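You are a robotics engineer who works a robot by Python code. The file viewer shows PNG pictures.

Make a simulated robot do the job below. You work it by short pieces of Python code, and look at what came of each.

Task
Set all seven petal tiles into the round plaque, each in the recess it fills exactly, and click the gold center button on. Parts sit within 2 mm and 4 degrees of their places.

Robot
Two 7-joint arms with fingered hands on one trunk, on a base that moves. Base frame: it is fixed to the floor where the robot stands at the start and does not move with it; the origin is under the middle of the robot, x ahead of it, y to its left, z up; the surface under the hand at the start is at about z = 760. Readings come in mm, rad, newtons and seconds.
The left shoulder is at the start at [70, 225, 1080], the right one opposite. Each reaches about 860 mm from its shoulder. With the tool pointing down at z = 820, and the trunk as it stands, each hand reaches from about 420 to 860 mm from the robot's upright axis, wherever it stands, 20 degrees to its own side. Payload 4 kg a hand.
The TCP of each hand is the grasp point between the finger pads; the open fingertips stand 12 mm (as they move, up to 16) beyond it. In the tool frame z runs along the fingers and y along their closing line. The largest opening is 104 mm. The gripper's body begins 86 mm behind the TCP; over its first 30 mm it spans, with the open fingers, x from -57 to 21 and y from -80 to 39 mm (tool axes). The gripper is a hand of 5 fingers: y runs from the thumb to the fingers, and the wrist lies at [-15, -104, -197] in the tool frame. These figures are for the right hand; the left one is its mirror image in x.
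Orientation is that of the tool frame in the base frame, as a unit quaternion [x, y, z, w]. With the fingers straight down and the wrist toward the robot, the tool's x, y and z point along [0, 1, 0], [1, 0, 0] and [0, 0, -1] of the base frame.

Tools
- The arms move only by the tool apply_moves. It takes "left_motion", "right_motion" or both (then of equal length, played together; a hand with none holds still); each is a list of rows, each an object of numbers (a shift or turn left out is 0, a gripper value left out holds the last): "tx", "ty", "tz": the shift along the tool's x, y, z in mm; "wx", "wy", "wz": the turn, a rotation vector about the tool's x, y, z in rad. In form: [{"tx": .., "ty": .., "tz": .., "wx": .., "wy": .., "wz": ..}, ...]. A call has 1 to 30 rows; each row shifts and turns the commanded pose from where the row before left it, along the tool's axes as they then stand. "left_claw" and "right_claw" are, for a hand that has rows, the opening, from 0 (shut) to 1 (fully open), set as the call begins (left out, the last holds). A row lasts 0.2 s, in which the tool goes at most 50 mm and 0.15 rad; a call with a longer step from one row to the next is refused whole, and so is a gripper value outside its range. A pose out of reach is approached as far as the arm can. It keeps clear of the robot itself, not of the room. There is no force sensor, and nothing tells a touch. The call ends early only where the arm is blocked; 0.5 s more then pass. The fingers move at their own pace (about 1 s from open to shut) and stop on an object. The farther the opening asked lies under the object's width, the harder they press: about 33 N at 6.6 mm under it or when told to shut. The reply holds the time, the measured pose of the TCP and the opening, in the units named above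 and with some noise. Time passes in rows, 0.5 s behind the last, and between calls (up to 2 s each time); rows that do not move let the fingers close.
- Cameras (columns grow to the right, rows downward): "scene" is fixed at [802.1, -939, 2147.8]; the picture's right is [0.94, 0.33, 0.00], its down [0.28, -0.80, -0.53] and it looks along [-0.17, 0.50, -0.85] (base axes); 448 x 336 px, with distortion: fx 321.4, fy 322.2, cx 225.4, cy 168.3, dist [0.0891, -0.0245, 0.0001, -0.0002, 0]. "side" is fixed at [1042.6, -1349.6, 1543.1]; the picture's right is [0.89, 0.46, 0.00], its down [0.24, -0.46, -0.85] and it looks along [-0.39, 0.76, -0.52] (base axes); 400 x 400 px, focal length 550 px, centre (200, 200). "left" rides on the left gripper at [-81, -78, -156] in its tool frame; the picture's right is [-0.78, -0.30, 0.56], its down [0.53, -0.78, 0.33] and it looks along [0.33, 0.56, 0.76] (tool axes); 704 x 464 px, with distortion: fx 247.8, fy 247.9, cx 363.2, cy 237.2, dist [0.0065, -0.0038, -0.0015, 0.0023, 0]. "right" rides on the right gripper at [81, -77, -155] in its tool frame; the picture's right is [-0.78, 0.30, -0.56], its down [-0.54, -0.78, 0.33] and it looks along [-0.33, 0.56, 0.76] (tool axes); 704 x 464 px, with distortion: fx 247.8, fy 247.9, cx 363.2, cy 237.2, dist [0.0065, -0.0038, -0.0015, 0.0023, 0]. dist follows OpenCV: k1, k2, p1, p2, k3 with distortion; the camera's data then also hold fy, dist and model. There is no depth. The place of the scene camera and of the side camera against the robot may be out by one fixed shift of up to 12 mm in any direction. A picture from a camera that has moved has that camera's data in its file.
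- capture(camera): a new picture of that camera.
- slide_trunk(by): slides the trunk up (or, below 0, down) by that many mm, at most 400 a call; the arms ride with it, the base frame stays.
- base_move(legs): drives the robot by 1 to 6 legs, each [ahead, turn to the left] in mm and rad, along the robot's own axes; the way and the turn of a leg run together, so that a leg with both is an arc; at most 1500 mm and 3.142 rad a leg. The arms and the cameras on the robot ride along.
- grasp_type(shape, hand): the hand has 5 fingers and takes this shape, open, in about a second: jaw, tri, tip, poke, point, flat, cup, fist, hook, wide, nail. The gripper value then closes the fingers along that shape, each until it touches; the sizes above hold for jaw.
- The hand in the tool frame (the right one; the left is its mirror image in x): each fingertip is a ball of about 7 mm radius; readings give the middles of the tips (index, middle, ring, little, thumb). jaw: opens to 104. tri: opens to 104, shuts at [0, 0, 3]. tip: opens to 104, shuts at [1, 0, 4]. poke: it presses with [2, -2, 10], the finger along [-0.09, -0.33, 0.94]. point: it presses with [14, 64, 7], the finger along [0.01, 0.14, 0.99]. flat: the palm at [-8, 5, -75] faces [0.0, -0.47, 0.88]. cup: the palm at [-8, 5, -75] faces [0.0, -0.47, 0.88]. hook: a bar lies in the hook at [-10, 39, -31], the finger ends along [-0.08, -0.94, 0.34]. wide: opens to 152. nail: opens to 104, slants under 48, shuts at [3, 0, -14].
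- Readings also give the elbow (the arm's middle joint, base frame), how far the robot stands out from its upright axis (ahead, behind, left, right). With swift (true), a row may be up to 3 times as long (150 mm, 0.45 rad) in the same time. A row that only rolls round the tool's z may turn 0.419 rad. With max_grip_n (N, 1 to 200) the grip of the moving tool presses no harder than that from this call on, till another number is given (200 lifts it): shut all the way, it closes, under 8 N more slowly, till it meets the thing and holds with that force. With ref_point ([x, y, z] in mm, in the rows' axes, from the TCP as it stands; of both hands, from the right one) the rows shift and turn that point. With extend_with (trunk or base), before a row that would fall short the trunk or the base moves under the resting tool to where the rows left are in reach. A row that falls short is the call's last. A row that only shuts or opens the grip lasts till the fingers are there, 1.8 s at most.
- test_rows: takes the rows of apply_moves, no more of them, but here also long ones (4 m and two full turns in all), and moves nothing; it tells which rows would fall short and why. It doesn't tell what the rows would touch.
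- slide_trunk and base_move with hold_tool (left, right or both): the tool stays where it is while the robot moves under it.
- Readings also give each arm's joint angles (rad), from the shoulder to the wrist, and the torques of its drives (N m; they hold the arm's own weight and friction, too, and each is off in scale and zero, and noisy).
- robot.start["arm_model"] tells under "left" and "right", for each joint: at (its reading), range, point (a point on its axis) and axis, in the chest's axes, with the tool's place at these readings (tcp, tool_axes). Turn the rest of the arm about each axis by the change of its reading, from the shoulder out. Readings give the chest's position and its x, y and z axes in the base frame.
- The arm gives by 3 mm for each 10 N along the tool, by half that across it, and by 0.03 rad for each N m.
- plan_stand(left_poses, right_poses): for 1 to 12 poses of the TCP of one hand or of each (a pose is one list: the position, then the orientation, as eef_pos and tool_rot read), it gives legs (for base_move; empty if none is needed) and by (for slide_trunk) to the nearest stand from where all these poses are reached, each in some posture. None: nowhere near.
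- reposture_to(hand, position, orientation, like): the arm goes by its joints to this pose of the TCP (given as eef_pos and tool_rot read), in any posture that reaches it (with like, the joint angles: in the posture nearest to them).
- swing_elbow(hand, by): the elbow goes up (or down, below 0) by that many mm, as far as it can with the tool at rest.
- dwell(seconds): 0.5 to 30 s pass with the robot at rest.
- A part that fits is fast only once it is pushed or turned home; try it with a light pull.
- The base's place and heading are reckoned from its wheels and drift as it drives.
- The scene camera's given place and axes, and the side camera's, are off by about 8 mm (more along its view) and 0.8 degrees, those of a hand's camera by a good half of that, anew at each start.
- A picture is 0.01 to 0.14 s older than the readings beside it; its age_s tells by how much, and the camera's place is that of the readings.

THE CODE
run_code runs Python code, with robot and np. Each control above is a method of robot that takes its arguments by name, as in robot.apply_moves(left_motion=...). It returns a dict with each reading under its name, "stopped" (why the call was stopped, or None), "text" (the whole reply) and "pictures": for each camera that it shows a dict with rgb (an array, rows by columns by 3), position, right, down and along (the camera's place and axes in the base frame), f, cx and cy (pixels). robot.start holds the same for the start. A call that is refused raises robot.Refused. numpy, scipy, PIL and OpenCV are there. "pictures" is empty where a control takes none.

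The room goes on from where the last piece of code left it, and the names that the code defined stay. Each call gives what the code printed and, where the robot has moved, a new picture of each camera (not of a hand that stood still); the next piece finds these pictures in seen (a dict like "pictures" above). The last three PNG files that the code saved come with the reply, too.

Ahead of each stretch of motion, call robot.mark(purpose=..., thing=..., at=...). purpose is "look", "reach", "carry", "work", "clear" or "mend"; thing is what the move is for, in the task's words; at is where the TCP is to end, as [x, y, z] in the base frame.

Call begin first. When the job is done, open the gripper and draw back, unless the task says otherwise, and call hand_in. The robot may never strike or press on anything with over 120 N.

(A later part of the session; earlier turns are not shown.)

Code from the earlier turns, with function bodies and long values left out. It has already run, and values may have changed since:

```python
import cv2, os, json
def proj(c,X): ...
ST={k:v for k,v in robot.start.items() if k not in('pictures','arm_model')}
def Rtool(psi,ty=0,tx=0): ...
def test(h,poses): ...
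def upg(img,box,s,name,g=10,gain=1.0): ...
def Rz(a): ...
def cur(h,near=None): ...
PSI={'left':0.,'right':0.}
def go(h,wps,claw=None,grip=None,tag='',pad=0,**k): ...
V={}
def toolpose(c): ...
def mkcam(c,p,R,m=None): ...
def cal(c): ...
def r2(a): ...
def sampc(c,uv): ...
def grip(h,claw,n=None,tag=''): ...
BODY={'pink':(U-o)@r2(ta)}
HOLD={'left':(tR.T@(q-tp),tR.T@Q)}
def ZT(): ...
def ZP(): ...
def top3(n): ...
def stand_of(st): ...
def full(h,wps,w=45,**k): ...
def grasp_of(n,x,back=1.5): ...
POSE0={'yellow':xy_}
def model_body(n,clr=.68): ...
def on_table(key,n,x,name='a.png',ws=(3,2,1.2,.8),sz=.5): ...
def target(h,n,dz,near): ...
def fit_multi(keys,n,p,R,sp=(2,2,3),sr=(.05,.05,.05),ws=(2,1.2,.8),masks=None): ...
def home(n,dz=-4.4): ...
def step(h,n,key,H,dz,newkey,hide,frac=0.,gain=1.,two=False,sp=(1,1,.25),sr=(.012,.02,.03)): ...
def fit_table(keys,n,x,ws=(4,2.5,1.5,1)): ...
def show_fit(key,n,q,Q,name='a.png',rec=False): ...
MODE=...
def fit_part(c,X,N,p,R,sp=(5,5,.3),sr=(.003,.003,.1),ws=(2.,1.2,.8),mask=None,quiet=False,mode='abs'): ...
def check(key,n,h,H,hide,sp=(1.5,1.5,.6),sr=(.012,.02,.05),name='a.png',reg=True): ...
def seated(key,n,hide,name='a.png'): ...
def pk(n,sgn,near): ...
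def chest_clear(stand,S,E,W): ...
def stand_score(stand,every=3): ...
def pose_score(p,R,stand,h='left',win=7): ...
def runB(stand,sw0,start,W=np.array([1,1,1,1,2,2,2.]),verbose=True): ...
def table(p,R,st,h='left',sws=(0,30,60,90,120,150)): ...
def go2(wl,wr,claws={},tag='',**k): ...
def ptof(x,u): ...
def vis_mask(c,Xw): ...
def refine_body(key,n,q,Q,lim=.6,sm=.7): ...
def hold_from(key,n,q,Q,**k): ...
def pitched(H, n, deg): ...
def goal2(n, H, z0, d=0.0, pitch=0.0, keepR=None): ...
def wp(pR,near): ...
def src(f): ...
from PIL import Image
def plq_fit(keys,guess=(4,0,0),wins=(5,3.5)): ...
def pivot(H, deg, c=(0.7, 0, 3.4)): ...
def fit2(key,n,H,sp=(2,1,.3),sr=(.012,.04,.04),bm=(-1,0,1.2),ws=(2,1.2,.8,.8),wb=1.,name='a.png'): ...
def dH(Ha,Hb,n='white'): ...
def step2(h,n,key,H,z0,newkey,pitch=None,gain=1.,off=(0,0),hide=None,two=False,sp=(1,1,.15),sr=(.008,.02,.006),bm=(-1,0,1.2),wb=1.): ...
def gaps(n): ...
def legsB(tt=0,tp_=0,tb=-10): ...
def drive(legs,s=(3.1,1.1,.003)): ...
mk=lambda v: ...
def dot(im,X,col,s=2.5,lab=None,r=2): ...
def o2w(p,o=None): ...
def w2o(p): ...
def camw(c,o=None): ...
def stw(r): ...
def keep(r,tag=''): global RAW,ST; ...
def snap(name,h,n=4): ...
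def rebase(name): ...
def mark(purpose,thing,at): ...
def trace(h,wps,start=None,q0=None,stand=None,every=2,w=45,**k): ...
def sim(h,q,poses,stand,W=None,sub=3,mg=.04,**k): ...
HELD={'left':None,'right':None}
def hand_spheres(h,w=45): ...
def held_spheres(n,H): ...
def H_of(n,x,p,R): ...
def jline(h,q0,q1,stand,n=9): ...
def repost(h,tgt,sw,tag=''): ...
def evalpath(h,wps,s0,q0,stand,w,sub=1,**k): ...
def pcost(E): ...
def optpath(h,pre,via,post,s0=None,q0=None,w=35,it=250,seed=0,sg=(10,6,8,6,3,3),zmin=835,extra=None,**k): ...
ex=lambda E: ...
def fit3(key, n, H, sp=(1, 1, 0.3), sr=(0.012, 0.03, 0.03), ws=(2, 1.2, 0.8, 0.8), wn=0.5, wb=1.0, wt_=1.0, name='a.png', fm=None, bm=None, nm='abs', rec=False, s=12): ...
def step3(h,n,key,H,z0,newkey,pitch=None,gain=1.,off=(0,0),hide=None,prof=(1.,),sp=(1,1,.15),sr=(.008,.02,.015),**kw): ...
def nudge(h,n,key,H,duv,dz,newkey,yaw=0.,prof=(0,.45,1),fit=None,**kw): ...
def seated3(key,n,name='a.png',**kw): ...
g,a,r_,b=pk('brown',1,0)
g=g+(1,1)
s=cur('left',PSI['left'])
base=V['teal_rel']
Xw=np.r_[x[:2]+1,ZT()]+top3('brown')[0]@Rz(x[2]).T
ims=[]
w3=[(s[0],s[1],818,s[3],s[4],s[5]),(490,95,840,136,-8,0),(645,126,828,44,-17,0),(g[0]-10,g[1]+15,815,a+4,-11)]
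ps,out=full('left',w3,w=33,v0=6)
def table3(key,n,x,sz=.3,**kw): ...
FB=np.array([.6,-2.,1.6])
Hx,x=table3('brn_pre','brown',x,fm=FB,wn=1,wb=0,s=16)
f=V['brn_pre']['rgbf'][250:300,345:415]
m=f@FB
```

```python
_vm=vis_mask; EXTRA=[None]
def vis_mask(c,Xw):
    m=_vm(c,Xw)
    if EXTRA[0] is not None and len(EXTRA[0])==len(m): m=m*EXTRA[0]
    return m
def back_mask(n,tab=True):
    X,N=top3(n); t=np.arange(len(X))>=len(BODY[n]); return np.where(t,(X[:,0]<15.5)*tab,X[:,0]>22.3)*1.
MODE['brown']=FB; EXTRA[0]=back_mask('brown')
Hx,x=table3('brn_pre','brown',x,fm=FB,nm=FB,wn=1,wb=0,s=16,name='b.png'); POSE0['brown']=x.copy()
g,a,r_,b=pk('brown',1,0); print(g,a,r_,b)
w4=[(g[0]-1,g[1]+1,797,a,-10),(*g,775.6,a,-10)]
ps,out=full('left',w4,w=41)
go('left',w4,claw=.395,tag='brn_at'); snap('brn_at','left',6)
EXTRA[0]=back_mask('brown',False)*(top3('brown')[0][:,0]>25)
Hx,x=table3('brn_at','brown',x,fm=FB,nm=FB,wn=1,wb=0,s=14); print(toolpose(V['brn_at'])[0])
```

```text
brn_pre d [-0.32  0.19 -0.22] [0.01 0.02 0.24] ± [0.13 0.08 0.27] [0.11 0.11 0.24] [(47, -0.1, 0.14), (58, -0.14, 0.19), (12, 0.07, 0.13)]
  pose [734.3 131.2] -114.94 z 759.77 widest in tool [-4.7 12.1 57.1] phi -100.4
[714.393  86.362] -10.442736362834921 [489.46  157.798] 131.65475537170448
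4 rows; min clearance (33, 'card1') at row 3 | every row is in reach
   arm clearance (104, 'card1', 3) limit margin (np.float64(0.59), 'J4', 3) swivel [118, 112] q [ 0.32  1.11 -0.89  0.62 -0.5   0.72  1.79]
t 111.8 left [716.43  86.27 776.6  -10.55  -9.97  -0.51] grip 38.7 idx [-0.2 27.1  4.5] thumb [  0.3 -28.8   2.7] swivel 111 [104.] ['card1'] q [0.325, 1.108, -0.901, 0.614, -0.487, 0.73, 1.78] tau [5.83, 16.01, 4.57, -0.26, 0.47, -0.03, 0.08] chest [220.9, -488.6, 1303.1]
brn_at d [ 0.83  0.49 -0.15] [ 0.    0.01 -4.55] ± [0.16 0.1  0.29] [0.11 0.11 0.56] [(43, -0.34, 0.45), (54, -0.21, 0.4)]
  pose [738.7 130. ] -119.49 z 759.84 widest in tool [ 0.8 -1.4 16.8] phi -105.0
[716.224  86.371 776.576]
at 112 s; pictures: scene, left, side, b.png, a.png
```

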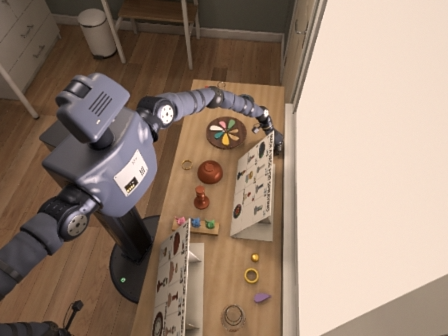

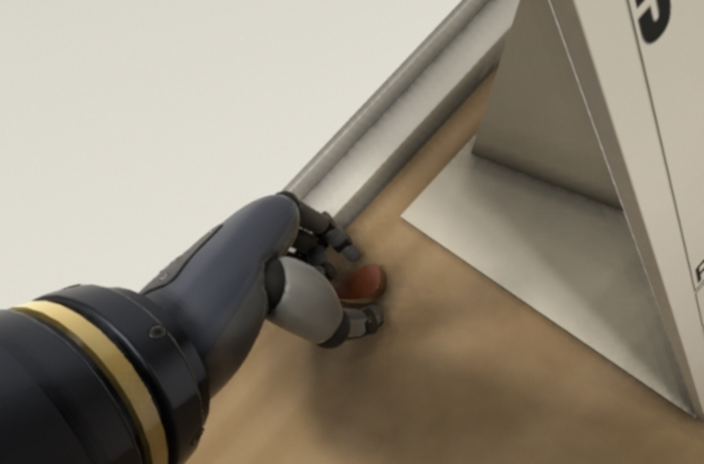

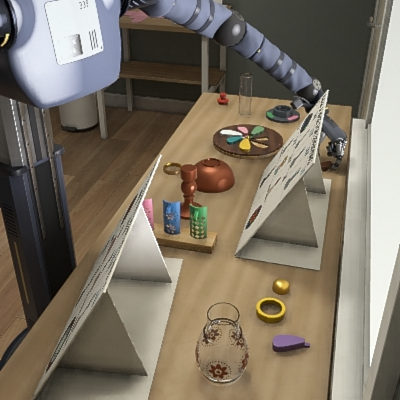

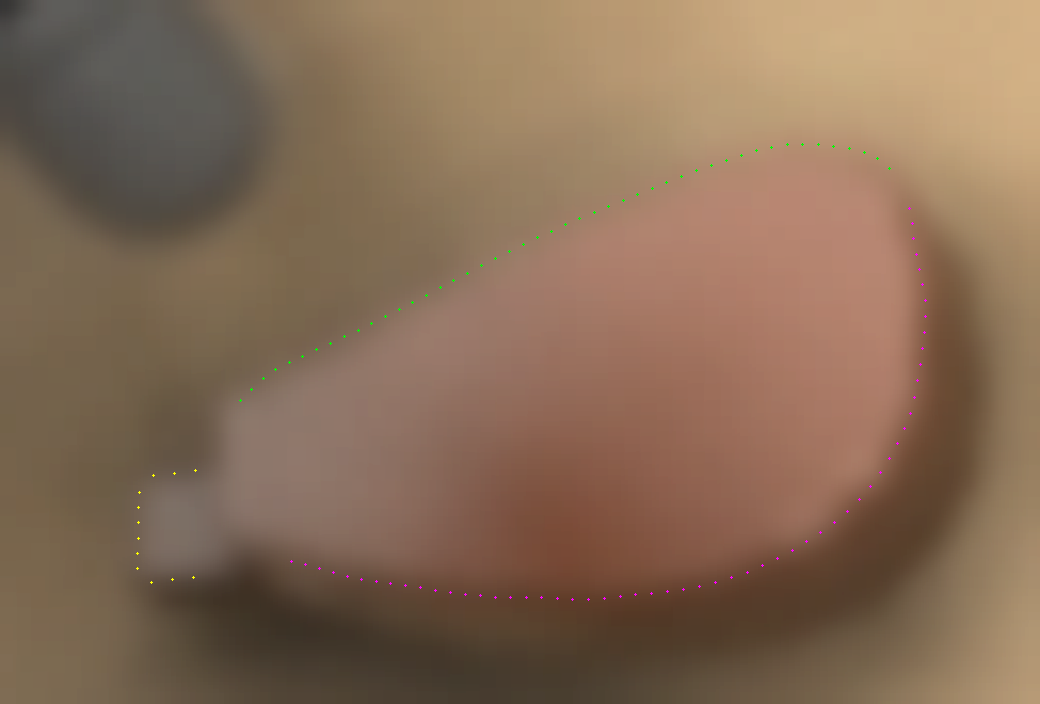

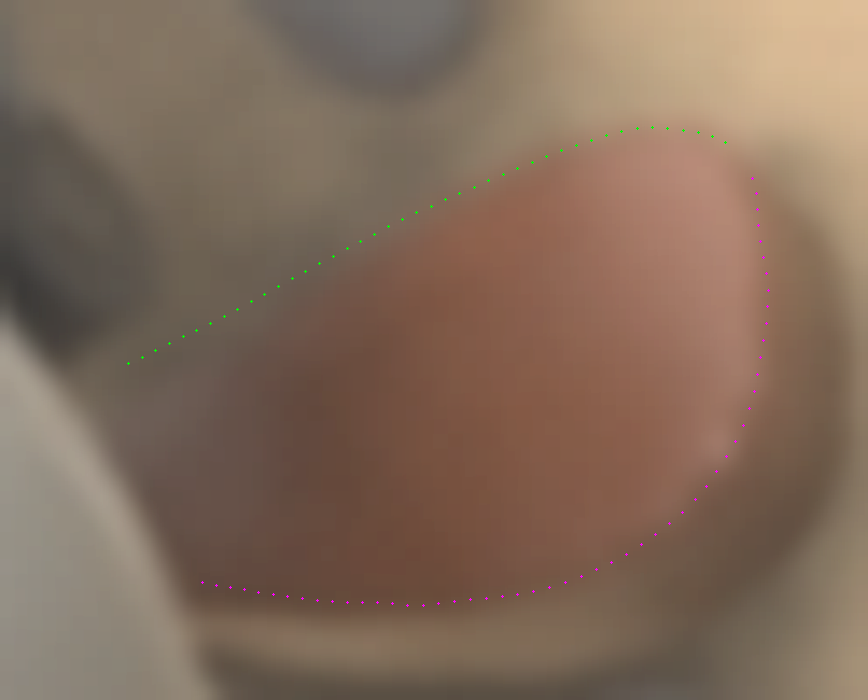

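```python
def maps(key,box,s=8):
    f=V[key]['rgbf'][box[1]:box[3],box[0]:box[2]]; L=np.log(f+4); ims=[]
    for m in (f@FB,L@np.array([1,-1,0.]),L@np.array([.6,-1.6,1.]),L.sum(-1)):
        lo,hi=np.percentile(m,[1,99.5]); ims.append(cv2.resize(np.clip((m-lo)/(hi-lo)*255,0,255).astype(np.uint8),None,fx=s,fy=s,interpolation=cv2.INTER_CUBIC))
    Image.fromarray(np.vstack([np.hstack(ims[:2]),np.hstack(ims[2:])])).save('a.png')
snap('brn_at','left',24); maps('brn_at',(325,250,400,315),10); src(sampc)
```

```text
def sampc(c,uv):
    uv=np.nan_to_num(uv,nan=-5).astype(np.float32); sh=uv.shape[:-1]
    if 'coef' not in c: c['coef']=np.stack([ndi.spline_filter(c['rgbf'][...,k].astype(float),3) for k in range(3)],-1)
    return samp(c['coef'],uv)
at 112 s; pictures: a.png
```

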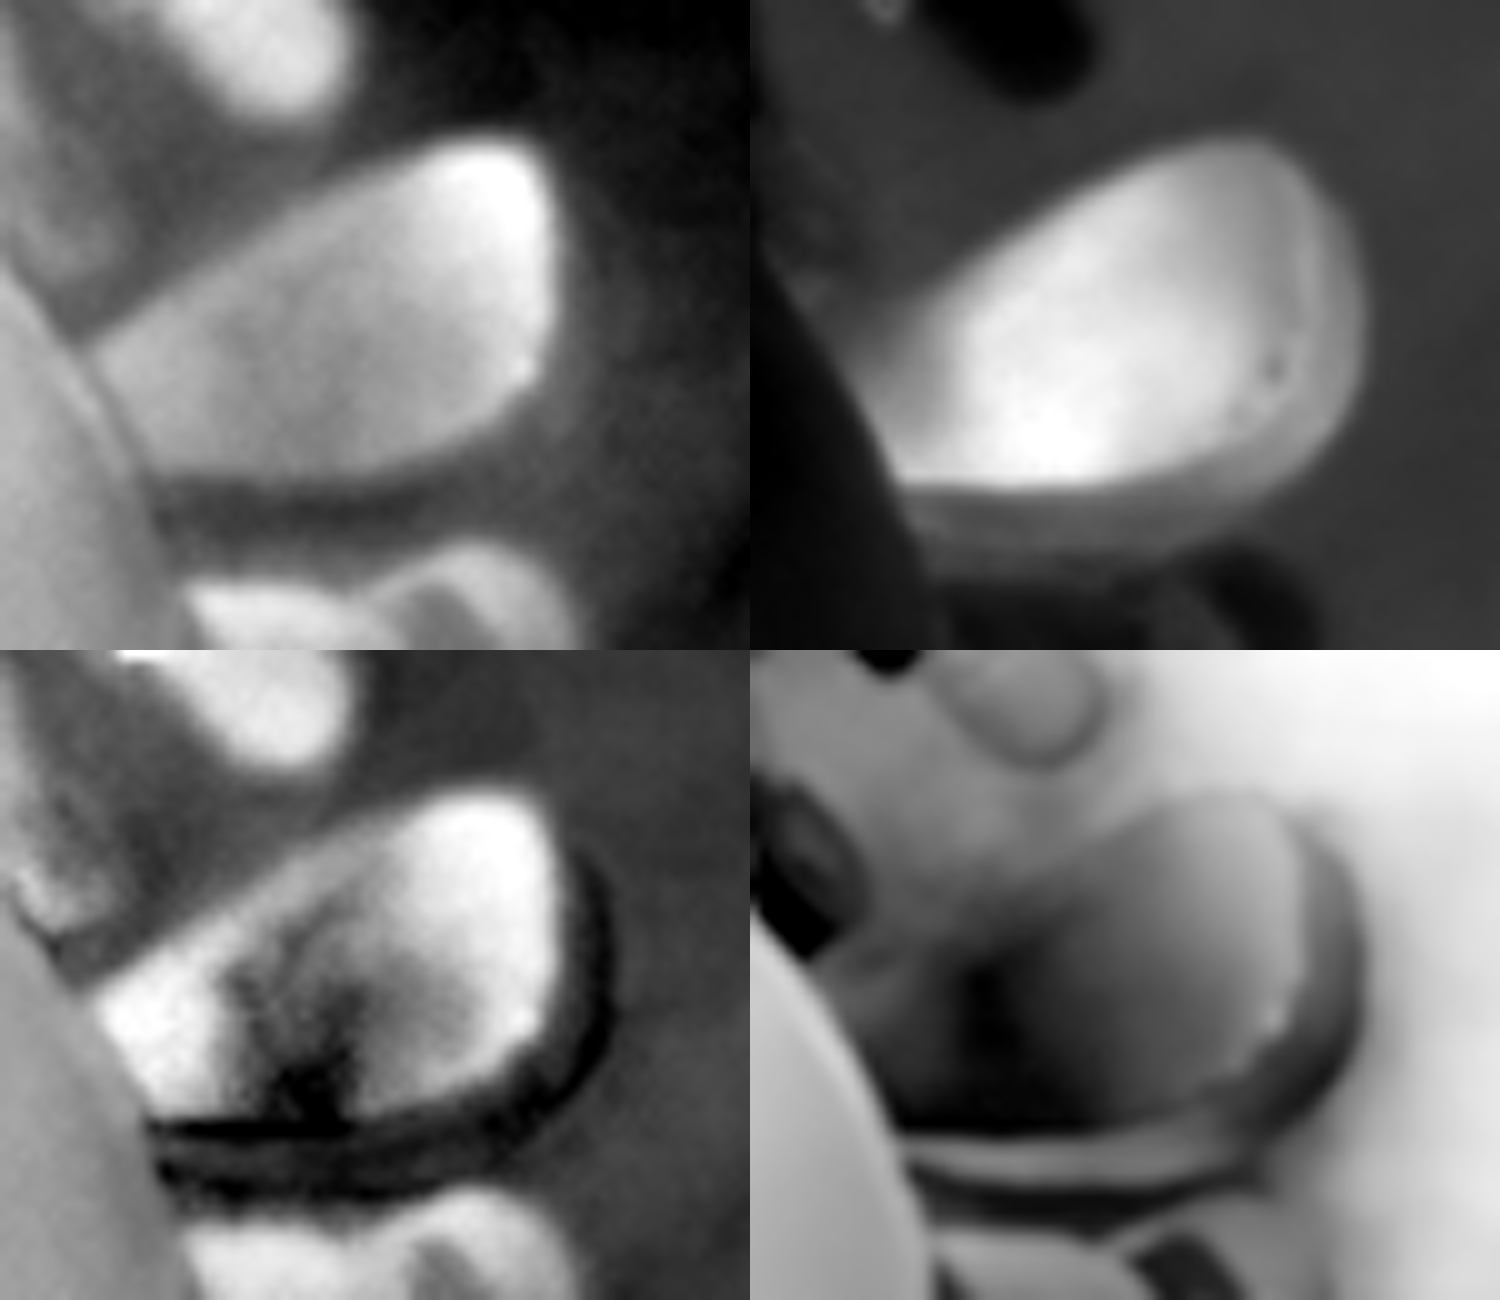

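```python
FB5=FB*5; MODE['brown']=FB5
EXTRA[0]=back_mask('brown'); Hx,x=table3('brn_pre','brown',POSE0['brown'],fm=FB5,nm=FB5,wn=1,wb=0,name=None)
EXTRA[0]=back_mask('brown',False)*(top3('brown')[0][:,0]>25)
Hx,x2=table3('brn_at','brown',x,fm=FB5,nm=FB5,wn=1,wb=0,s=14); print(toolpose(V['brn_at'])[0])
```

```text
brn_pre d [ 0.04 -0.03 -0.28] [ 0.03  0.03 -0.02] ± [0.12 0.08 0.26] [0.11 0.11 0.2 ] [(47, -0.11, 0.15), (58, -0.15, 0.19), (12, 0.06, 0.15)]
  pose [734.4 131.1] -114.96 z 759.73 widest in tool [-4.7 12.1 57.2] phi -100.5
brn_at d [ 0.94  0.45 -0.6 ] [-0.    0.07 -2.46] ± [0.14 0.09 0.26] [0.11 0.11 0.34] [(43, -0.31, 0.34), (54, -0.25, 0.3)]
  pose [737.2 130.7] -117.42 z 759.36 widest in tool [ 0.8 -1.2 17.3] phi -102.9
[716.224  86.371 776.576]
at 112 s; pictures: a.png
```

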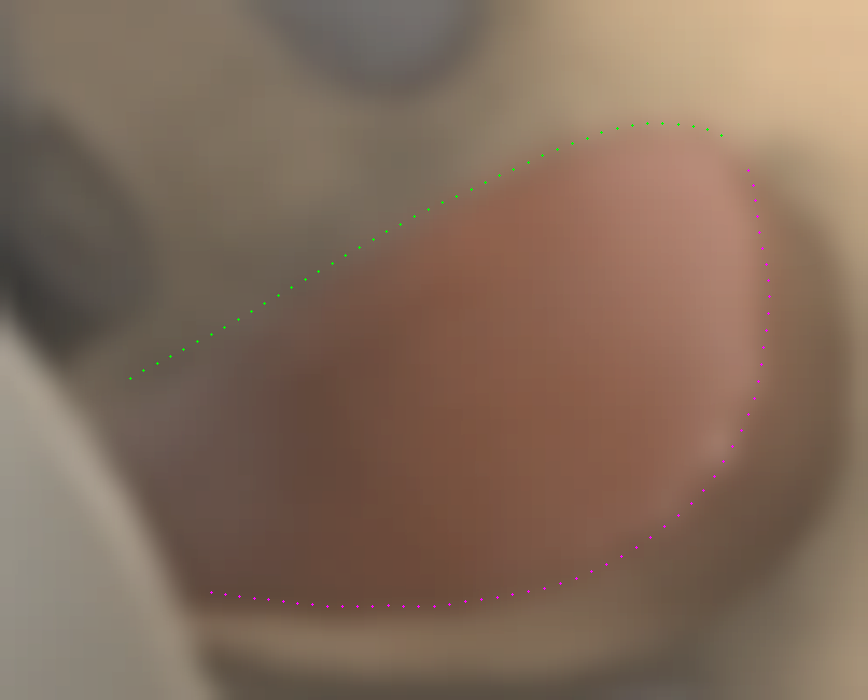

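```python
B0=BODY['brown'].copy(); xp=x.copy()
for it in range(2):
    EXTRA[0]=back_mask('brown'); Hx,xp=table3('brn_pre','brown',xp,sz=.15,fm=FB5,nm=FB5,wn=1,wb=0,name=None)
    tp,tR=toolpose(V['brn_pre']); EXTRA[0]=back_mask('brown')[:len(B0)]; refine_body('brn_pre','brown',tp+tR@Hx[0],tR@Hx[1],sm=1.2)
EXTRA[0]=back_mask('brown'); Hx,xp=table3('brn_pre','brown',xp,sz=.15,fm=FB5,nm=FB5,wn=1,wb=0,name=None)
EXTRA[0]=back_mask('brown',False)*(top3('brown')[0][:,0]>25)
Hx,x2=table3('brn_at','brown',xp,fm=FB5,nm=FB5,wn=1,wb=0,s=14)
# the same pose as before, overlaid on the colour map
c=cal(V['brn_at']); box=(325,250,400,315); s_=14; m=V['brn_at']['rgbf'][box[1]:box[3],box[0]:box[2]]@FB; lo,hi=np.percentile(m,[1,99.5])
im=cv2.cvtColor(cv2.resize(np.clip((m-lo)/(hi-lo)*255,0,255).astype(np.uint8),None,fx=s_,fy=s_,interpolation=cv2.INTER_CUBIC),cv2.COLOR_GRAY2RGB)
for xx,col in ((xp,(255,0,0)),(x2,(0,255,0))):
    for u in proj(c,np.r_[xx[:2],ZT()]+top3('brown')[0]@Rz(xx[2]).T): cv2.circle(im,(int((u[0]-box[0]+.5)*s_),int((u[1]-box[1]+.5)*s_)),2,col,-1)
Image.fromarray(im).save('b.png')
```

```text
brn_pre d [-0.08 -0.03 -0.08] [ 0.02  0.04 -0.02] ± [0.08 0.07 0.14] [0.11 0.11 0.2 ] [(47, -0.12, 0.16), (58, -0.16, 0.19), (12, 0.05, 0.12)]
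  pose [734.3 131.1] -114.98 z 759.92 widest in tool [-4.8 12.  57. ] phi -100.5
  brown pose [ 0.1 -0. ] 0.08 clr 0.83 rms 0.14 u range 21.26 65.89
brn_pre d [-0.02  0.02 -0.02] [ 0.02  0.01 -0.06] ± [0.08 0.06 0.14] [0.11 0.11 0.19] [(48, -0.03, 0.06), (57, -0.02, 0.1), (12, 0.02, 0.1)]
  pose [734.3 131.1] -115.04 z 759.98 widest in tool [-4.8 12.  56.9] phi -100.5
  brown pose [ 0.1 -0.1] 0.15 clr 0.86 rms 0.18 u range 21.22 65.84
brn_pre d [-0.    0.01  0.  ] [ 0.01  0.   -0.03] ± [0.08 0.06 0.14] [0.11 0.11 0.19] [(48, -0.01, 0.05), (57, 0.0, 0.07), (12, 0.01, 0.1)]
  pose [734.3 131.1] -115.07 z 760.01 widest in tool [-4.8 12.  56.9] phi -100.6
brn_at d [ 0.88  0.39 -0.32] [-0.    0.04 -1.85] ± [0.14 0.08 0.26] [0.11 0.11 0.32] [(43, -0.08, 0.23), (51, -0.08, 0.21)]
  pose [736.7 130.8] -116.92 z 759.65 widest in tool [ 0.7 -1.3 17.1] phi -102.4
at 112 s; pictures: a.png, b.png
```

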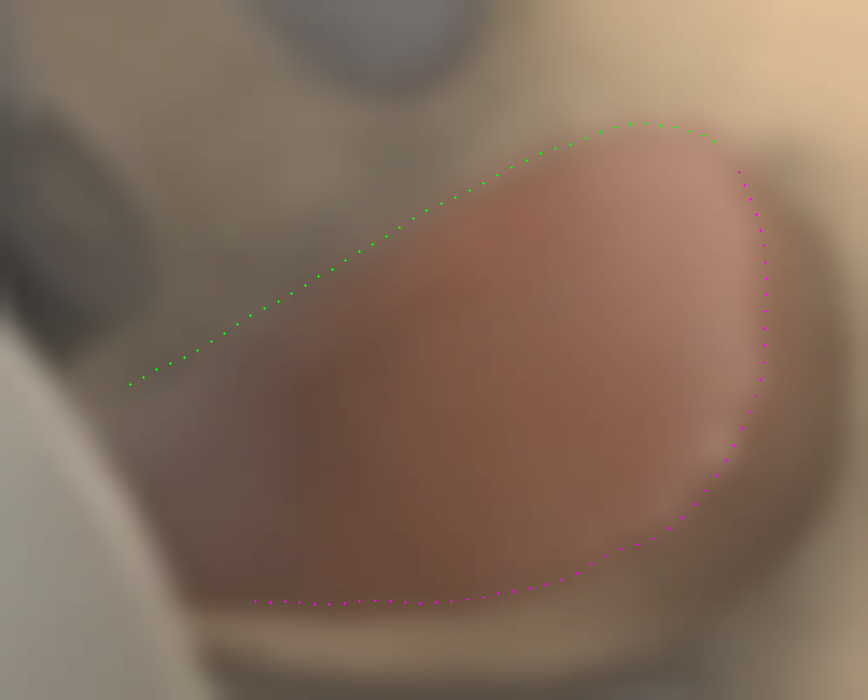

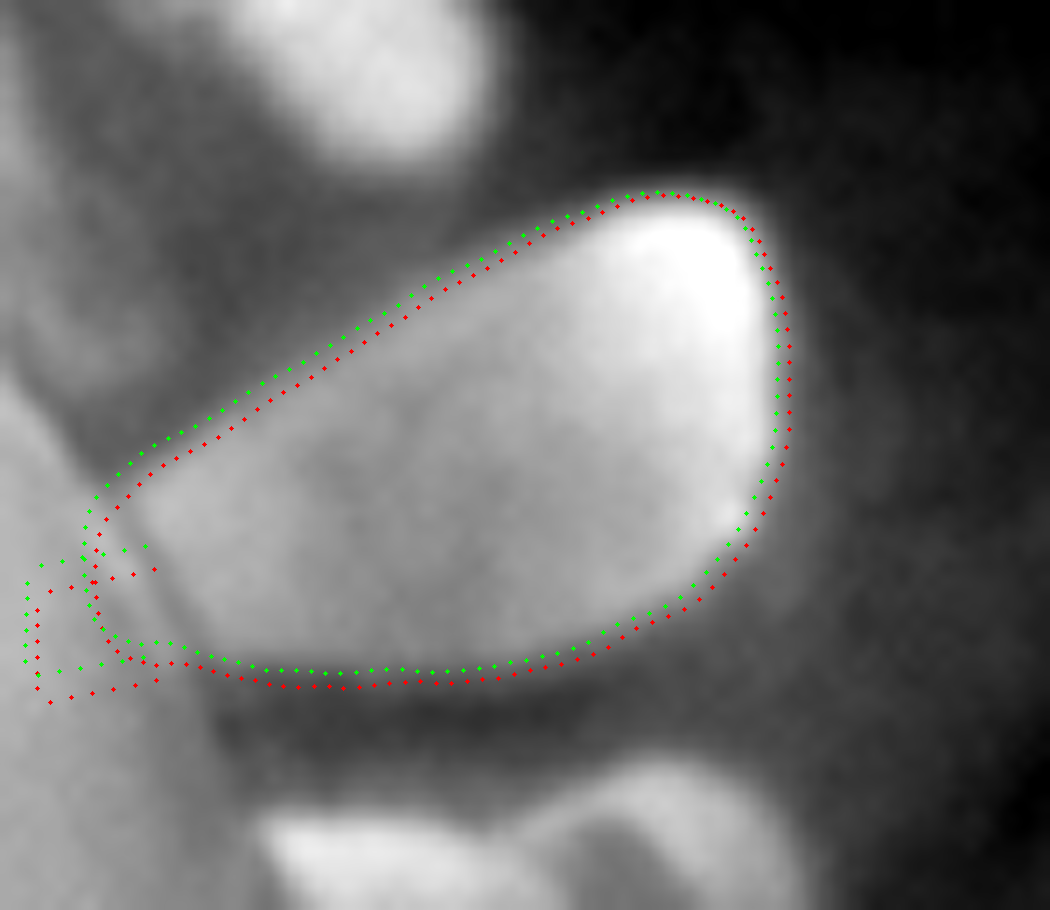

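```python
grip('left',0,10,tag='brn_closed'); snap('brn_closed','left',24)
maps('brn_closed',(325,250,400,315),10)
Hx,x3=table3('brn_closed','brown',x2,fm=FB5,nm=FB5,wn=1,wb=0,s=14,name='b.png'); print(toolpose(V['brn_closed'])[0])
```

```text
t 113.3 left [716.13  86.17 776.2  -10.54  -9.9   -0.43] grip 22.7 idx [-1.1 15.8  3.8] thumb [ -0.2 -17.7   3.1] swivel 114 [104.] ['card1'] q [0.325, 1.108, -0.901, 0.614, -0.487, 0.728, 1.78] tau [6.83, 15.26, 4.71, -0.42, 0.5, 0.09, 0.05] chest [220.7, -488.5, 1303.1]
brn_closed d [1.09 0.3  0.06] [ 0.   -0.02  3.1 ] ± [0.18 0.07 0.3 ] [0.11 0.11 0.32] [(42, -0.06, 0.25), (21, -0.01, 0.1)]
  pose [735.3 132.2] -113.81 z 760.05 widest in tool [ 1.1  0.1 16.2] phi -99.3
[715.919  86.282 776.208]
at 113 s; pictures: scene, left, side, a.png, b.png
```

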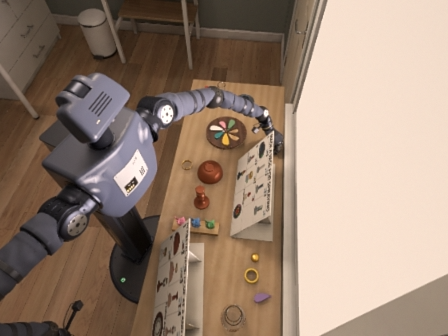

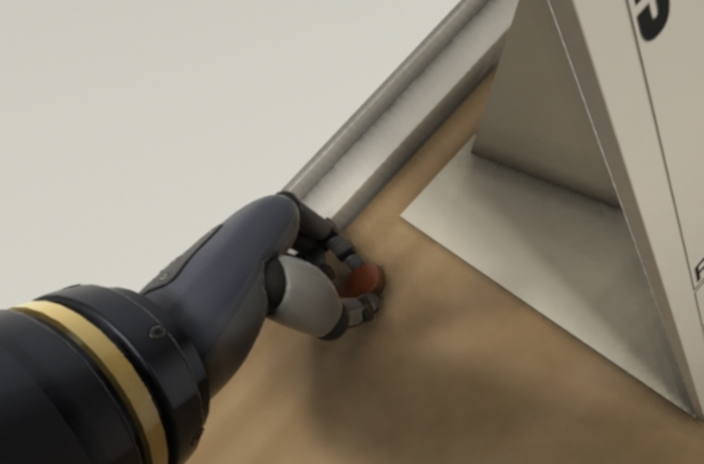

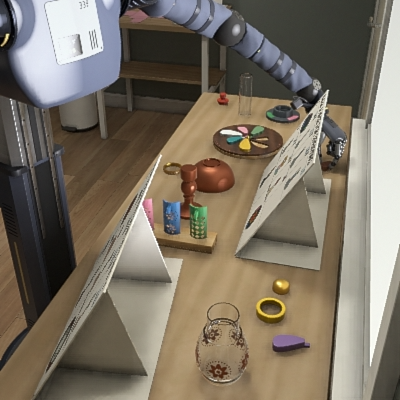

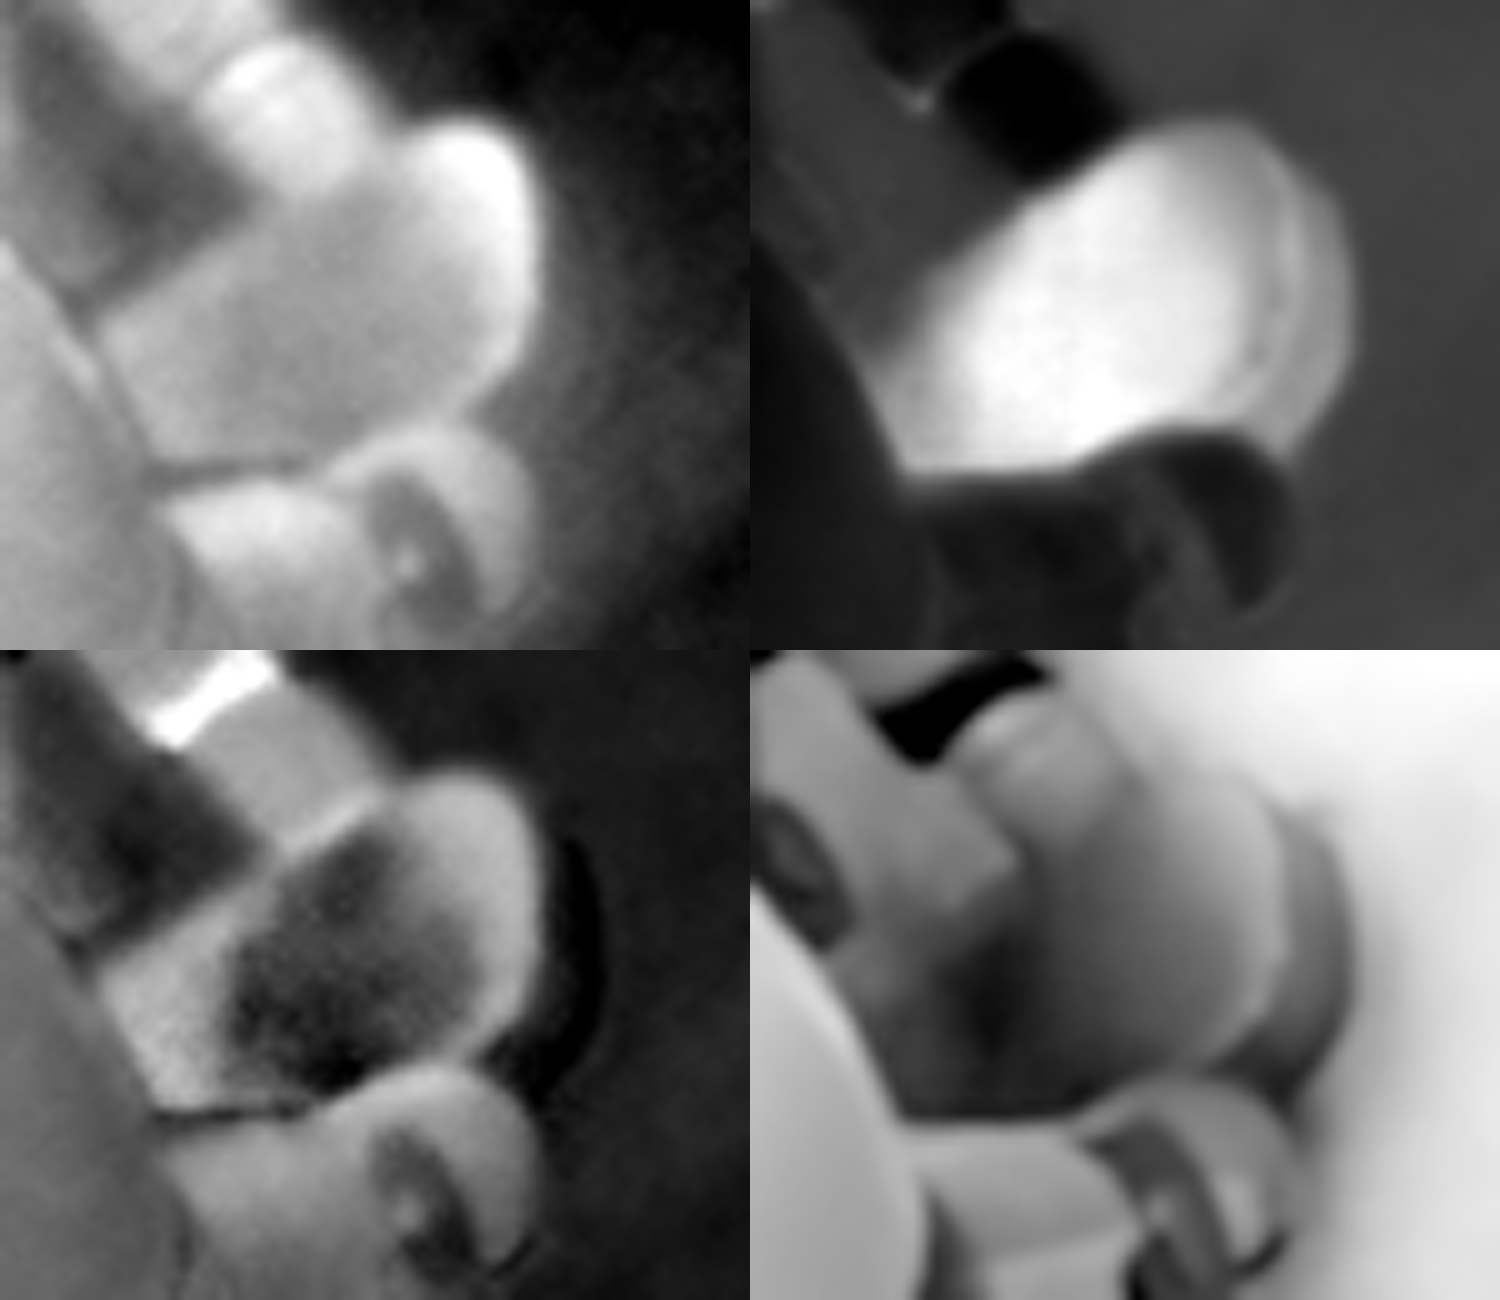

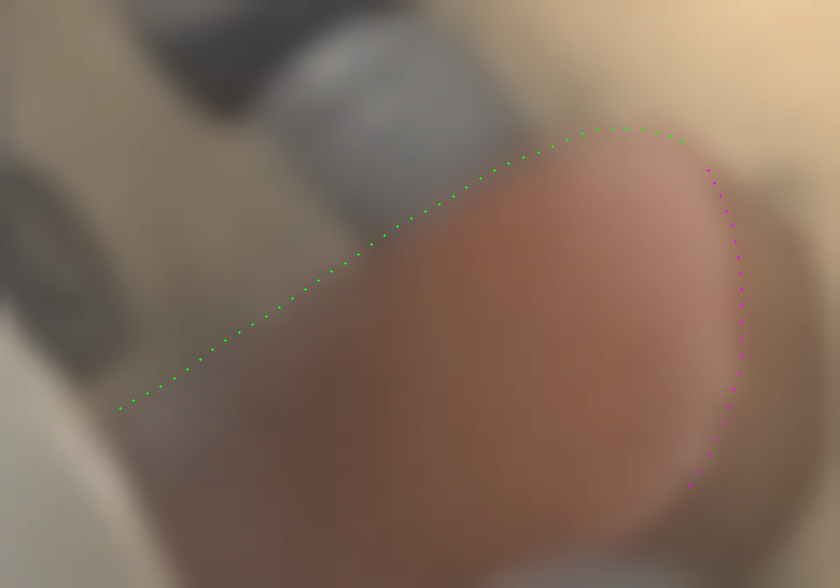

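```python
X,N=top3('brown'); nb_=len(BODY['brown']); cc=cal(V['brn_closed']); Xw=np.r_[x3[:2],ZT()]+X@Rz(x3[2]).T; u=proj(cc,Xw)
idx_=np.linalg.norm(u-(356.5,267),axis=1)<7.5
EXTRA[0]=None; vm=vis_mask(cc,Xw); mk_=back_mask('brown',False)*(X[:,0]>26)*~idx_*vm; EXTRA[0]=mk_; MKB=mk_.copy()
for md in (FB5,'abs'):
    Ha,xa=table3('brn_at','brown',x2,sz=.05,fm=md,nm=md,wn=1,wb=0,name=None); Hb,xb=table3('brn_closed','brown',x3,sz=.05,fm=md,nm=md,wn=1,wb=0,name=None); dH(Ha,Hb,'brown')
EXTRA[0]=mk_
Ha,xa=table3('brn_at','brown',x2,sz=.05,fm=FB5,nm=FB5,wn=1,wb=0,name=None); Hb,xb=table3('brn_closed','brown',x3,sz=.05,fm=FB5,nm=FB5,wn=1,wb=0,name=None)
```

```text
brn_at d [-0.29  0.05 -0.  ] [-0.    0.01  0.03] ± [0.06 0.07 0.05] [0.11 0.11 0.36] [(28, -0.01, 0.13), (22, 0.0, 0.23)]
  pose [736.4 130.9] -116.89 z 759.98 widest in tool [ 0.6 -1.6 16.7] phi -102.4
brn_closed d [0.02 0.01 0.  ] [ 0.   -0.01 -0.1 ] ± [0.06 0.07 0.05] [0.11 0.11 0.34] [(28, 0.04, 0.14), (22, -0.01, 0.1)]
  pose [735.4 132.2] -113.92 z 760.00 widest in tool [ 1.1  0.1 16.3] phi -99.4
   vs ref: pinch [-1.08  1.37  0.37] rpy [ 0.08 -0.01  2.95]
brn_at d [-0.29  0.23  0.  ] [-0.   -0.01  3.08] ± [0.08 0.08 0.05] [0.11 0.11 0.45] [(28, 0.07, 0.18), (22, -0.02, 0.22)]
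  pose [733.9 132.1] -113.84 z 759.99 widest in tool [ 0.7 -1.5 16.7] phi -99.3
brn_closed d [0.34 0.05 0.  ] [-0.   -0.02  3.55] ± [0.09 0.09 0.05] [0.11 0.11 0.64] [(28, 0.56, 0.6), (22, 0.13, 0.32)]
  pose [732.8 133.3] -110.26 z 759.99 widest in tool [ 1.2  0.6 16.3] phi -95.8
   vs ref: pinch [-1.01  1.77  0.37] rpy [ 0.07 -0.02  3.55]
brn_at d [-0.29  0.05 -0.  ] [-0.    0.01  0.03] ± [0.06 0.07 0.05] [0.11 0.11 0.36] [(28, -0.01, 0.13), (22, 0.0, 0.23)]
  pose [736.4 130.9] -116.89 z 759.98 widest in tool [ 0.6 -1.6 16.7] phi -102.4
brn_closed d [0.02 0.01 0.  ] [ 0.   -0.01 -0.1 ] ± [0.06 0.07 0.05] [0.11 0.11 0.34] [(28, 0.04, 0.14), (22, -0.01, 0.1)]
  pose [735.4 132.2] -113.92 z 760.00 widest in tool [ 1.1  0.1 16.3] phi -99.4
at 113 s; pictures: none, as the robot has not moved
```

```python
def lin(key,gam=2.2):
    c=dict(V[key]); f=(c['rgbf']/255)**gam; c['rgbf']=f/np.percentile(f[250:315,325:400],60)*128; c.pop('coef',None); V[key+'_l']=c; return key+'_l'
full_m=back_mask('brown',False)*(X[:,0]>25)
for gam in (1,2.2):
  for md,nm_ in ((FB5,'FB'),(np.array([1,-1.4,.3])*5,'RG'),('abs','abs')):
    print('== gamma',gam,nm_)
    EXTRA[0]=back_mask('brown'); table3(lin('brn_pre',gam),'brown',xp,sz=.05,fm=md,nm=md,wn=1,wb=0,name=None)
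    EXTRA[0]=full_m; table3(lin('brn_at',gam),'brown',xp+(.9,.4,0),sz=.05,fm=md,nm=md,wn=1,wb=0,name=None)
    EXTRA[0]=mk_; table3(lin('brn_closed',gam),'brown',x3,sz=.05,fm=md,nm=md,wn=1,wb=0,name=None)
```

```text
== gamma 1 FB
brn_pre_l d [ 0. -0.  0.] [0.01 0.   0.  ] ± [0.05 0.06 0.05] [0.11 0.11 0.19] [(48, -0.01, 0.05), (57, 0.01, 0.07), (12, 0.01, 0.1)]
  pose [734.3 131.1] -115.07 z 760.00 widest in tool [-4.8 12.  56.9] phi -100.6
brn_at_l d [-0.17 -0.06 -0.01] [-0.    0.05 -1.81] ± [0.05 0.06 0.05] [0.11 0.11 0.32] [(43, -0.11, 0.24), (51, -0.09, 0.22)]
  pose [736.5 130.8] -116.88 z 759.96 widest in tool [ 0.5 -1.4 16.8] phi -102.4
brn_closed_l d [0.02 0.01 0.  ] [ 0.   -0.01 -0.1 ] ± [0.06 0.07 0.05] [0.11 0.11 0.34] [(28, 0.04, 0.14), (22, -0.01, 0.1)]
  pose [735.4 132.2] -113.92 z 760.00 widest in tool [ 1.1  0.1 16.3] phi -99.4
== gamma 1 RG
brn_pre_l d [-0.98 -0.89  0.01] [ 0.01 -0.09  2.7 ] ± [0.06 0.07 0.05] [0.11 0.11 0.25] [(48, 0.48, 0.52), (57, 0.16, 0.21), (12, -0.71, 0.71)]
  pose [731.2 131.1] -112.36 z 760.04 widest in tool [-5.8 11.2 57. ] phi -97.9
brn_at_l d [-0.77 -0.6   0.01] [ 0.02 -0.05 -0.5 ] ± [0.05 0.07 0.05] [0.11 0.11 0.27] [(43, 0.08, 0.15), (51, 0.13, 0.19)]
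  pose [734.9 130.7] -115.57 z 760.03 widest in tool [-0.1 -1.9 16.8] phi -101.1
brn_closed_l d [-0.4  -0.75 -0.  ] [ 0.    0.01 -0.36] ± [0.06 0.07 0.05] [0.11 0.11 0.35] [(28, -0.0, 0.07), (22, -0.01, 0.12)]
  pose [735.2 131.3] -114.17 z 759.99 widest in tool [ 0.3 -0.2 16.4] phi -99.7
== gamma 1 abs
brn_pre_l d [ 0.17 -0.44 -0.01] [-0.06  0.03  1.19] ± [0.05 0.08 0.05] [0.11 0.11 0.22] [(48, -0.11, 0.24), (57, -0.19, 0.23), (12, -0.14, 0.18)]
  pose [733.6 131. ] -113.88 z 759.92 widest in tool [-5.2 12.2 57.1] phi -99.4
brn_at_l d [-0.45  0.33  0.01] [-0.01 -0.03  0.9 ] ± [0.05 0.07 0.05] [0.11 0.11 0.32] [(43, 0.13, 0.24), (51, 0.1, 0.26)]
  pose [734.1 132.1] -114.17 z 760.00 widest in tool [ 0.8 -1.7 16.7] phi -99.7
brn_closed_l d [0.37 0.03 0.  ] [-0.01 -0.02  1.77] ± [0.09 0.1  0.05] [0.11 0.11 0.52] [(28, 0.28, 0.46), (22, 0.13, 0.31)]
  pose [734.2 132.8] -112.04 z 759.99 widest in tool [ 1.2  0.5 16.3] phi -97.5
== gamma 2.2 FB
brn_pre_l d [ 0.2   0.03 -0.01] [-0.01  0.07  1.2 ] ± [0.05 0.07 0.05] [0.11 0.11 0.22] [(48, -0.14, 0.19), (57, -0.11, 0.17), (12, -0.01, 0.25)]
  pose [733.6 131.5] -113.87 z 759.95 widest in tool [-4.7 12.2 56.9] phi -99.4
brn_at_l d [-0.41  0.15  0.01] [ 0.   -0.05  0.69] ± [0.05 0.07 0.05] [0.11 0.11 0.28] [(43, 0.13, 0.15), (51, 0.21, 0.46)]
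  pose [734.3 131.9] -114.37 z 760.02 widest in tool [ 0.6 -1.6 16.7] phi -99.9
brn_closed_l d [ 0.23 -0.32 -0.  ] [-0.    0.02  0.26] ± [0.07 0.08 0.05] [0.11 0.11 0.36] [(28, -0.07, 0.17), (22, -0.06, 0.26)]
  pose [735.3 132. ] -113.55 z 759.98 widest in tool [ 0.8  0.4 16.3] phi -99.1
== gamma 2.2 RG
brn_pre_l d [ 0.04  0.15 -0.02] [0.02 0.09 0.57] ± [0.05 0.06 0.05] [0.11 0.11 0.22] [(48, -0.24, 0.24), (57, -0.15, 0.17), (12, -0.08, 0.31)]
  pose [733.9 131.4] -114.50 z 759.96 widest in tool [-4.6 12.  56.9] phi -100.0
brn_at_l d [-0.33 -0.02 -0.01] [0.01 0.06 0.34] ± [0.05 0.07 0.05] [0.11 0.11 0.32] [(43, -0.08, 0.16), (51, -0.52, 0.6)]
  pose [734.6 131.6] -114.72 z 759.97 widest in tool [ 0.5 -1.5 16.8] phi -100.2
brn_closed_l d [ 0.09  0.15 -0.  ] [ 0.    0.   -1.32] ± [0.07 0.07 0.05] [0.11 0.11 0.46] [(28, 0.06, 0.29), (22, -0.03, 0.11)]
  pose [736.5 131.9] -115.14 z 759.99 widest in tool [ 1.3  0.1 16.2] phi -100.6
== gamma 2.2 abs
brn_pre_l d [ 0.27 -0.51 -0.01] [-0.07  0.05  1.7 ] ± [0.06 0.09 0.05] [0.11 0.11 0.23] [(48, -0.18, 0.28), (57, -0.32, 0.33), (12, -0.1, 0.12)]
  pose [733.2 131.1] -113.37 z 759.91 widest in tool [-5.3 12.3 57.1] phi -98.9
brn_at_l d [-0.28  0.34  0.01] [ 0.   -0.03  1.14] ± [0.05 0.07 0.05] [0.11 0.11 0.29] [(43, 0.1, 0.18), (51, 0.18, 0.3)]
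  pose [734.1 132.2] -113.93 z 760.01 widest in tool [ 0.8 -1.5 16.7] phi -99.4
brn_closed_l d [ 0.81 -0.23  0.  ] [-0.01 -0.01  2.67] ± [0.1  0.1  0.05] [0.11 0.11 0.5 ] [(28, 0.16, 0.46), (22, 0.15, 0.48)]
  pose [733.9 132.8] -111.15 z 759.99 widest in tool [ 1.   1.  16.3] phi -96.6
at 113 s; pictures: none, as the robot has not moved
```

```python
EXTRA[0]=mk_
tp,tR=toolpose(V['brn_closed']); piv=x3[:2]+r2(x3[2])@(52,2); yw=np.radians(-113.1); xx=np.r_[piv-r2(yw)@(52,2),yw]
Hb=H_of('brown',xx,tp,tR); HOLD['left']=Hb; Hd=pitched(Hb,'brown',-.8); HELD['left']=held_spheres('brown',Hd); EXTRA[0]=None
tg=wp(goal2('brown',Hd,9,0,.5),130); s=cur('left',PSI['left']); print(tg)
w5,E=optpath('left',[(s[0]-1,s[1]+2,806,s[3],s[4],s[5])],[(655,128,828,35,-15,0),(560,150,832,90,-14,0)],[tg+(8,0,20,-4,0,0),tg+(0,0,8,0,0,0),tg],w=22,it=150,zmin=825)
trace('left',w5,w=22); ps,out=full('left',w5,w=22)
```

```text
[490.357 158.276 802.328 129.733  -8.645  -0.752]
cost 10230 -> 7945 rows 23 {'dh': 37, 'ca': 108, 'ch': 198, 'mg': -242} dq 0.41 [[613.0, 115.0, 866.0, 31.0, -22.0, 2.0], [491.0, 152.0, 827.0, 89.0, -31.0, 4.0]]
   short by 13 at 16
   short by 22 at 17
   short by 31 at 18
   short by 61 at 19
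   short by 69 at 20
   short by 72 at 21
   short by 73 at 22
   short by 74 at 23
0 [716.  87. 790. -11. -10.  -0.] (38, 'card1') arm 108 card1 chest 198 sw 114 [ 0.3   1.17 -0.9   0.7  -0.48  0.69  1.81]
2 [691.  96. 840.  -2. -13.   0.] (70, 'wall') arm 137 card1 chest 214 sw 128 [ 0.11  1.41 -0.9   1.02 -0.23  0.53  1.9 ]
4 [656. 105. 858.  13. -17.   1.] (91, 'card1') arm 168 card1 chest 218 sw 146 [-0.1   1.58 -0.94  1.22  0.42  0.4   1.66]
6 [621. 113. 866.  28. -21.   2.] (94, 'card1') arm 197 card1 chest 218 sw 158 [-0.15  1.68 -1.1   1.37  1.15  0.41  1.26]
8 [584. 123. 862.  43. -24.   3.] (109, 'card1') arm 201 glass chest 217 sw 168 [-0.17  1.72 -1.23  1.48  1.67  0.5   1.01]
10 [543. 134. 850.  58. -27.   3.] (132, 'card1') arm 194 glass chest 218 sw 178 [-0.22  1.71 -1.32  1.55  2.01  0.64  0.93]
12 [508. 145. 836.  73. -30.   4.] (141, 'glass') arm 200 table chest 218 sw 182 [-0.25  1.66 -1.36  1.6   2.28  0.75  0.92]
14 [491. 152. 827.  88. -31.   4.] (139, 'glass') arm 189 table chest 218 sw 182 [-0.24  1.64 -1.35  1.66  2.59  0.8   0.85]
16 [493. 155. 826. 102. -25.   3.] (151, 'glass') arm 190 bowl chest 218 sw 174 [-0.64  1.67 -0.96  1.67  2.82  0.74  0.84]
18 [496. 157. 825. 113. -15.   0.] (124, 'card1') arm 197 glass chest 217 sw 162 [-0.64  1.71 -0.96  1.56  2.82  0.43  0.96]
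20 [498. 158. 823. 125.  -9.  -1.] (117, 'card1') arm 216 glass chest 211 sw 164 [-0.64  1.9  -1.06  1.63  2.82  0.18  1.26]
22 [490. 158. 809. 130.  -9.  -1.] (110, 'card1') arm 205 glass chest 213 sw 162 [-0.64  1.86 -1.07  1.6   2.82  0.14  1.32]
23 [490. 158. 802. 130.  -9.  -1.] (107, 'card1') arm 200 glass chest 214 sw 160 [-0.64  1.84 -1.06  1.58  2.82  0.15  1.31]
24 rows; min clearance (38, 'card1') at row 0 | left hand would fall short: row 17, 18, 19, 20, 21, 22, 23 (row 17: joint 5 at its end (1 is at the shoulder); short by 2.0 mm and 0.122 rad; another posture of the arm reaches the last pose; with extend_with the robot looks for a place from which the rows are in reach)
   short by 13 at 16
   short by 22 at 17
   short by 31 at 18
   short by 61 at 19
   short by 69 at 20
   short by 72 at 21
   short by 73 at 22
   short by 74 at 23
   arm clearance (108, 'card1', 0) limit margin (np.float64(0.04), 'J5', 15) swivel [114, 158, 182, 162, 160] q [-0.64  1.84 -1.06  1.58  2.82  0.15  1.31]
at 113 s; pictures: scene, side
```

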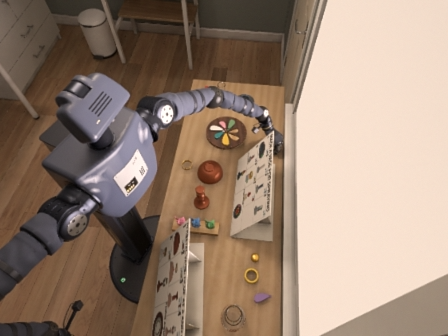

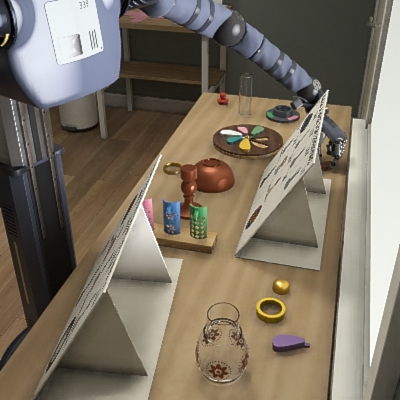

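```python
res_=[]; q0=np.array(ST['left_joint angles']); st=stand_of(ST)
for ty in (-19,-14,-9,-4,1,6):
    for (x1,y1,z1) in ((660,122,822),(645,126,828),(680,115,815)):
        w=[(s[0]-1,s[1]+2,800,s[3],s[4],s[5]),(x1,y1,z1,38,ty,0),(560,150,830,92,(ty-9)/2,0),tuple(tg+(8,0,20,-4,0,0)),tuple(tg+(0,0,8,0,0,0)),tuple(tg)]
        E=evalpath('left',w,s,q0,st,22); i=np.abs(E['q'][:,5]).argmin()
        print(ty,x1,'end',E['q'][-1].round(2),'min|J6| %.2f'%abs(E['q'][i,5]),'dq %.2f'%E['dq'].max(),'dh',int(E['dh'].min()),'mg',int(E['mg'].min()),test('left',E['ps'][:30])['text'][:22])
```

```text
-19 660 end [-0.61  1.46 -0.4   1.52  4.02  1.08 -0.26] min|J6| 0.14 dq 1.52 dh 38 mg -240 every row is in reach

-19 645 end [-0.47  1.49 -0.57  1.52  4.04  1.06 -0.24] min|J6| 0.21 dq 0.67 dh 38 mg -241 every row is in reach

-19 680 end [-0.71  0.98  0.26  1.52  0.49 -1.41  2.46] min|J6| 0.06 dq 0.38 dh 38 mg 42 every row is in reach

-14 660 end [-0.67  0.9   0.31  1.52  0.41 -1.45  2.39] min|J6| 0.01 dq 0.43 dh 37 mg 53 every row is in reach

-14 645 end [-0.65  1.45 -0.35  1.52  4.01  1.09 -0.27] min|J6| 0.11 dq 1.00 dh 37 mg -240 every row is in reach

-14 680 end [-0.48  1.49 -0.56  1.52  0.9  -1.06  2.9 ] min|J6| 0.02 dq 0.18 dh 25 mg 15 every row is in reach

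-9 660 end [-0.5   1.49 -0.54  1.52  0.9  -1.07  2.9 ] min|J6| 0.01 dq 0.22 dh 33 mg 15 every row is in reach

-9 645 end [-0.64  0.84  0.36  1.52  0.35 -1.48  2.32] min|J6| 0.02 dq 0.56 dh 37 mg 55 every row is in reach

-9 680 end [ 0.48  1.52 -1.59  1.52  0.94 -1.01  2.95] min|J6| 0.01 dq 0.33 dh 11 mg 10 every row is in reach

-4 660 end [ 0.52  1.52 -1.64  1.52  0.95 -1.    2.95] min|J6| 0.06 dq 0.47 dh 19 mg 9 every row is in reach

-4 645 end [-0.5   1.49 -0.54  1.52  0.9  -1.06  2.9 ] min|J6| 0.07 dq 0.30 dh 34 mg 15 every row is in reach

-4 680 end [ 1.25  1.5  -2.41  1.52  0.97 -0.96  2.99] min|J6| 0.06 dq 0.93 dh -1 mg 3 every row is in reach

1 660 end [ 1.14  1.51 -2.29  1.52  0.97 -0.97  2.98] min|J6| 0.02 dq 0.65 dh 6 mg 4 every row is in reach

1 645 end [ 0.52  1.52 -1.64  1.52  0.95 -1.    2.95] min|J6| 0.01 dq 0.38 dh 20 mg 9 every row is in reach

1 680 end [ 1.48  1.47 -2.68  1.52  1.   -0.93  3.01] min|J6| 0.03 dq 0.78 dh -12 mg -23 every row is in reach

6 660 end [ 1.44  1.48 -2.63  1.52  0.99 -0.94  3.  ] min|J6| 0.09 dq 1.17 dh -5 mg -13 every row is in reach

6 645 end [ 0.97  1.52 -2.11  1.52  0.96 -0.98  2.97] min|J6| 0.07 dq 0.88 dh 6 mg 6 every row is in reach

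6 680 end [ 2.36  1.79 -3.25  1.52  0.8  -1.17  2.79] min|J6| 0.11 dq 1.44 dh -23 mg -159 every row is in reach
at 113 s; pictures: scene, side
```

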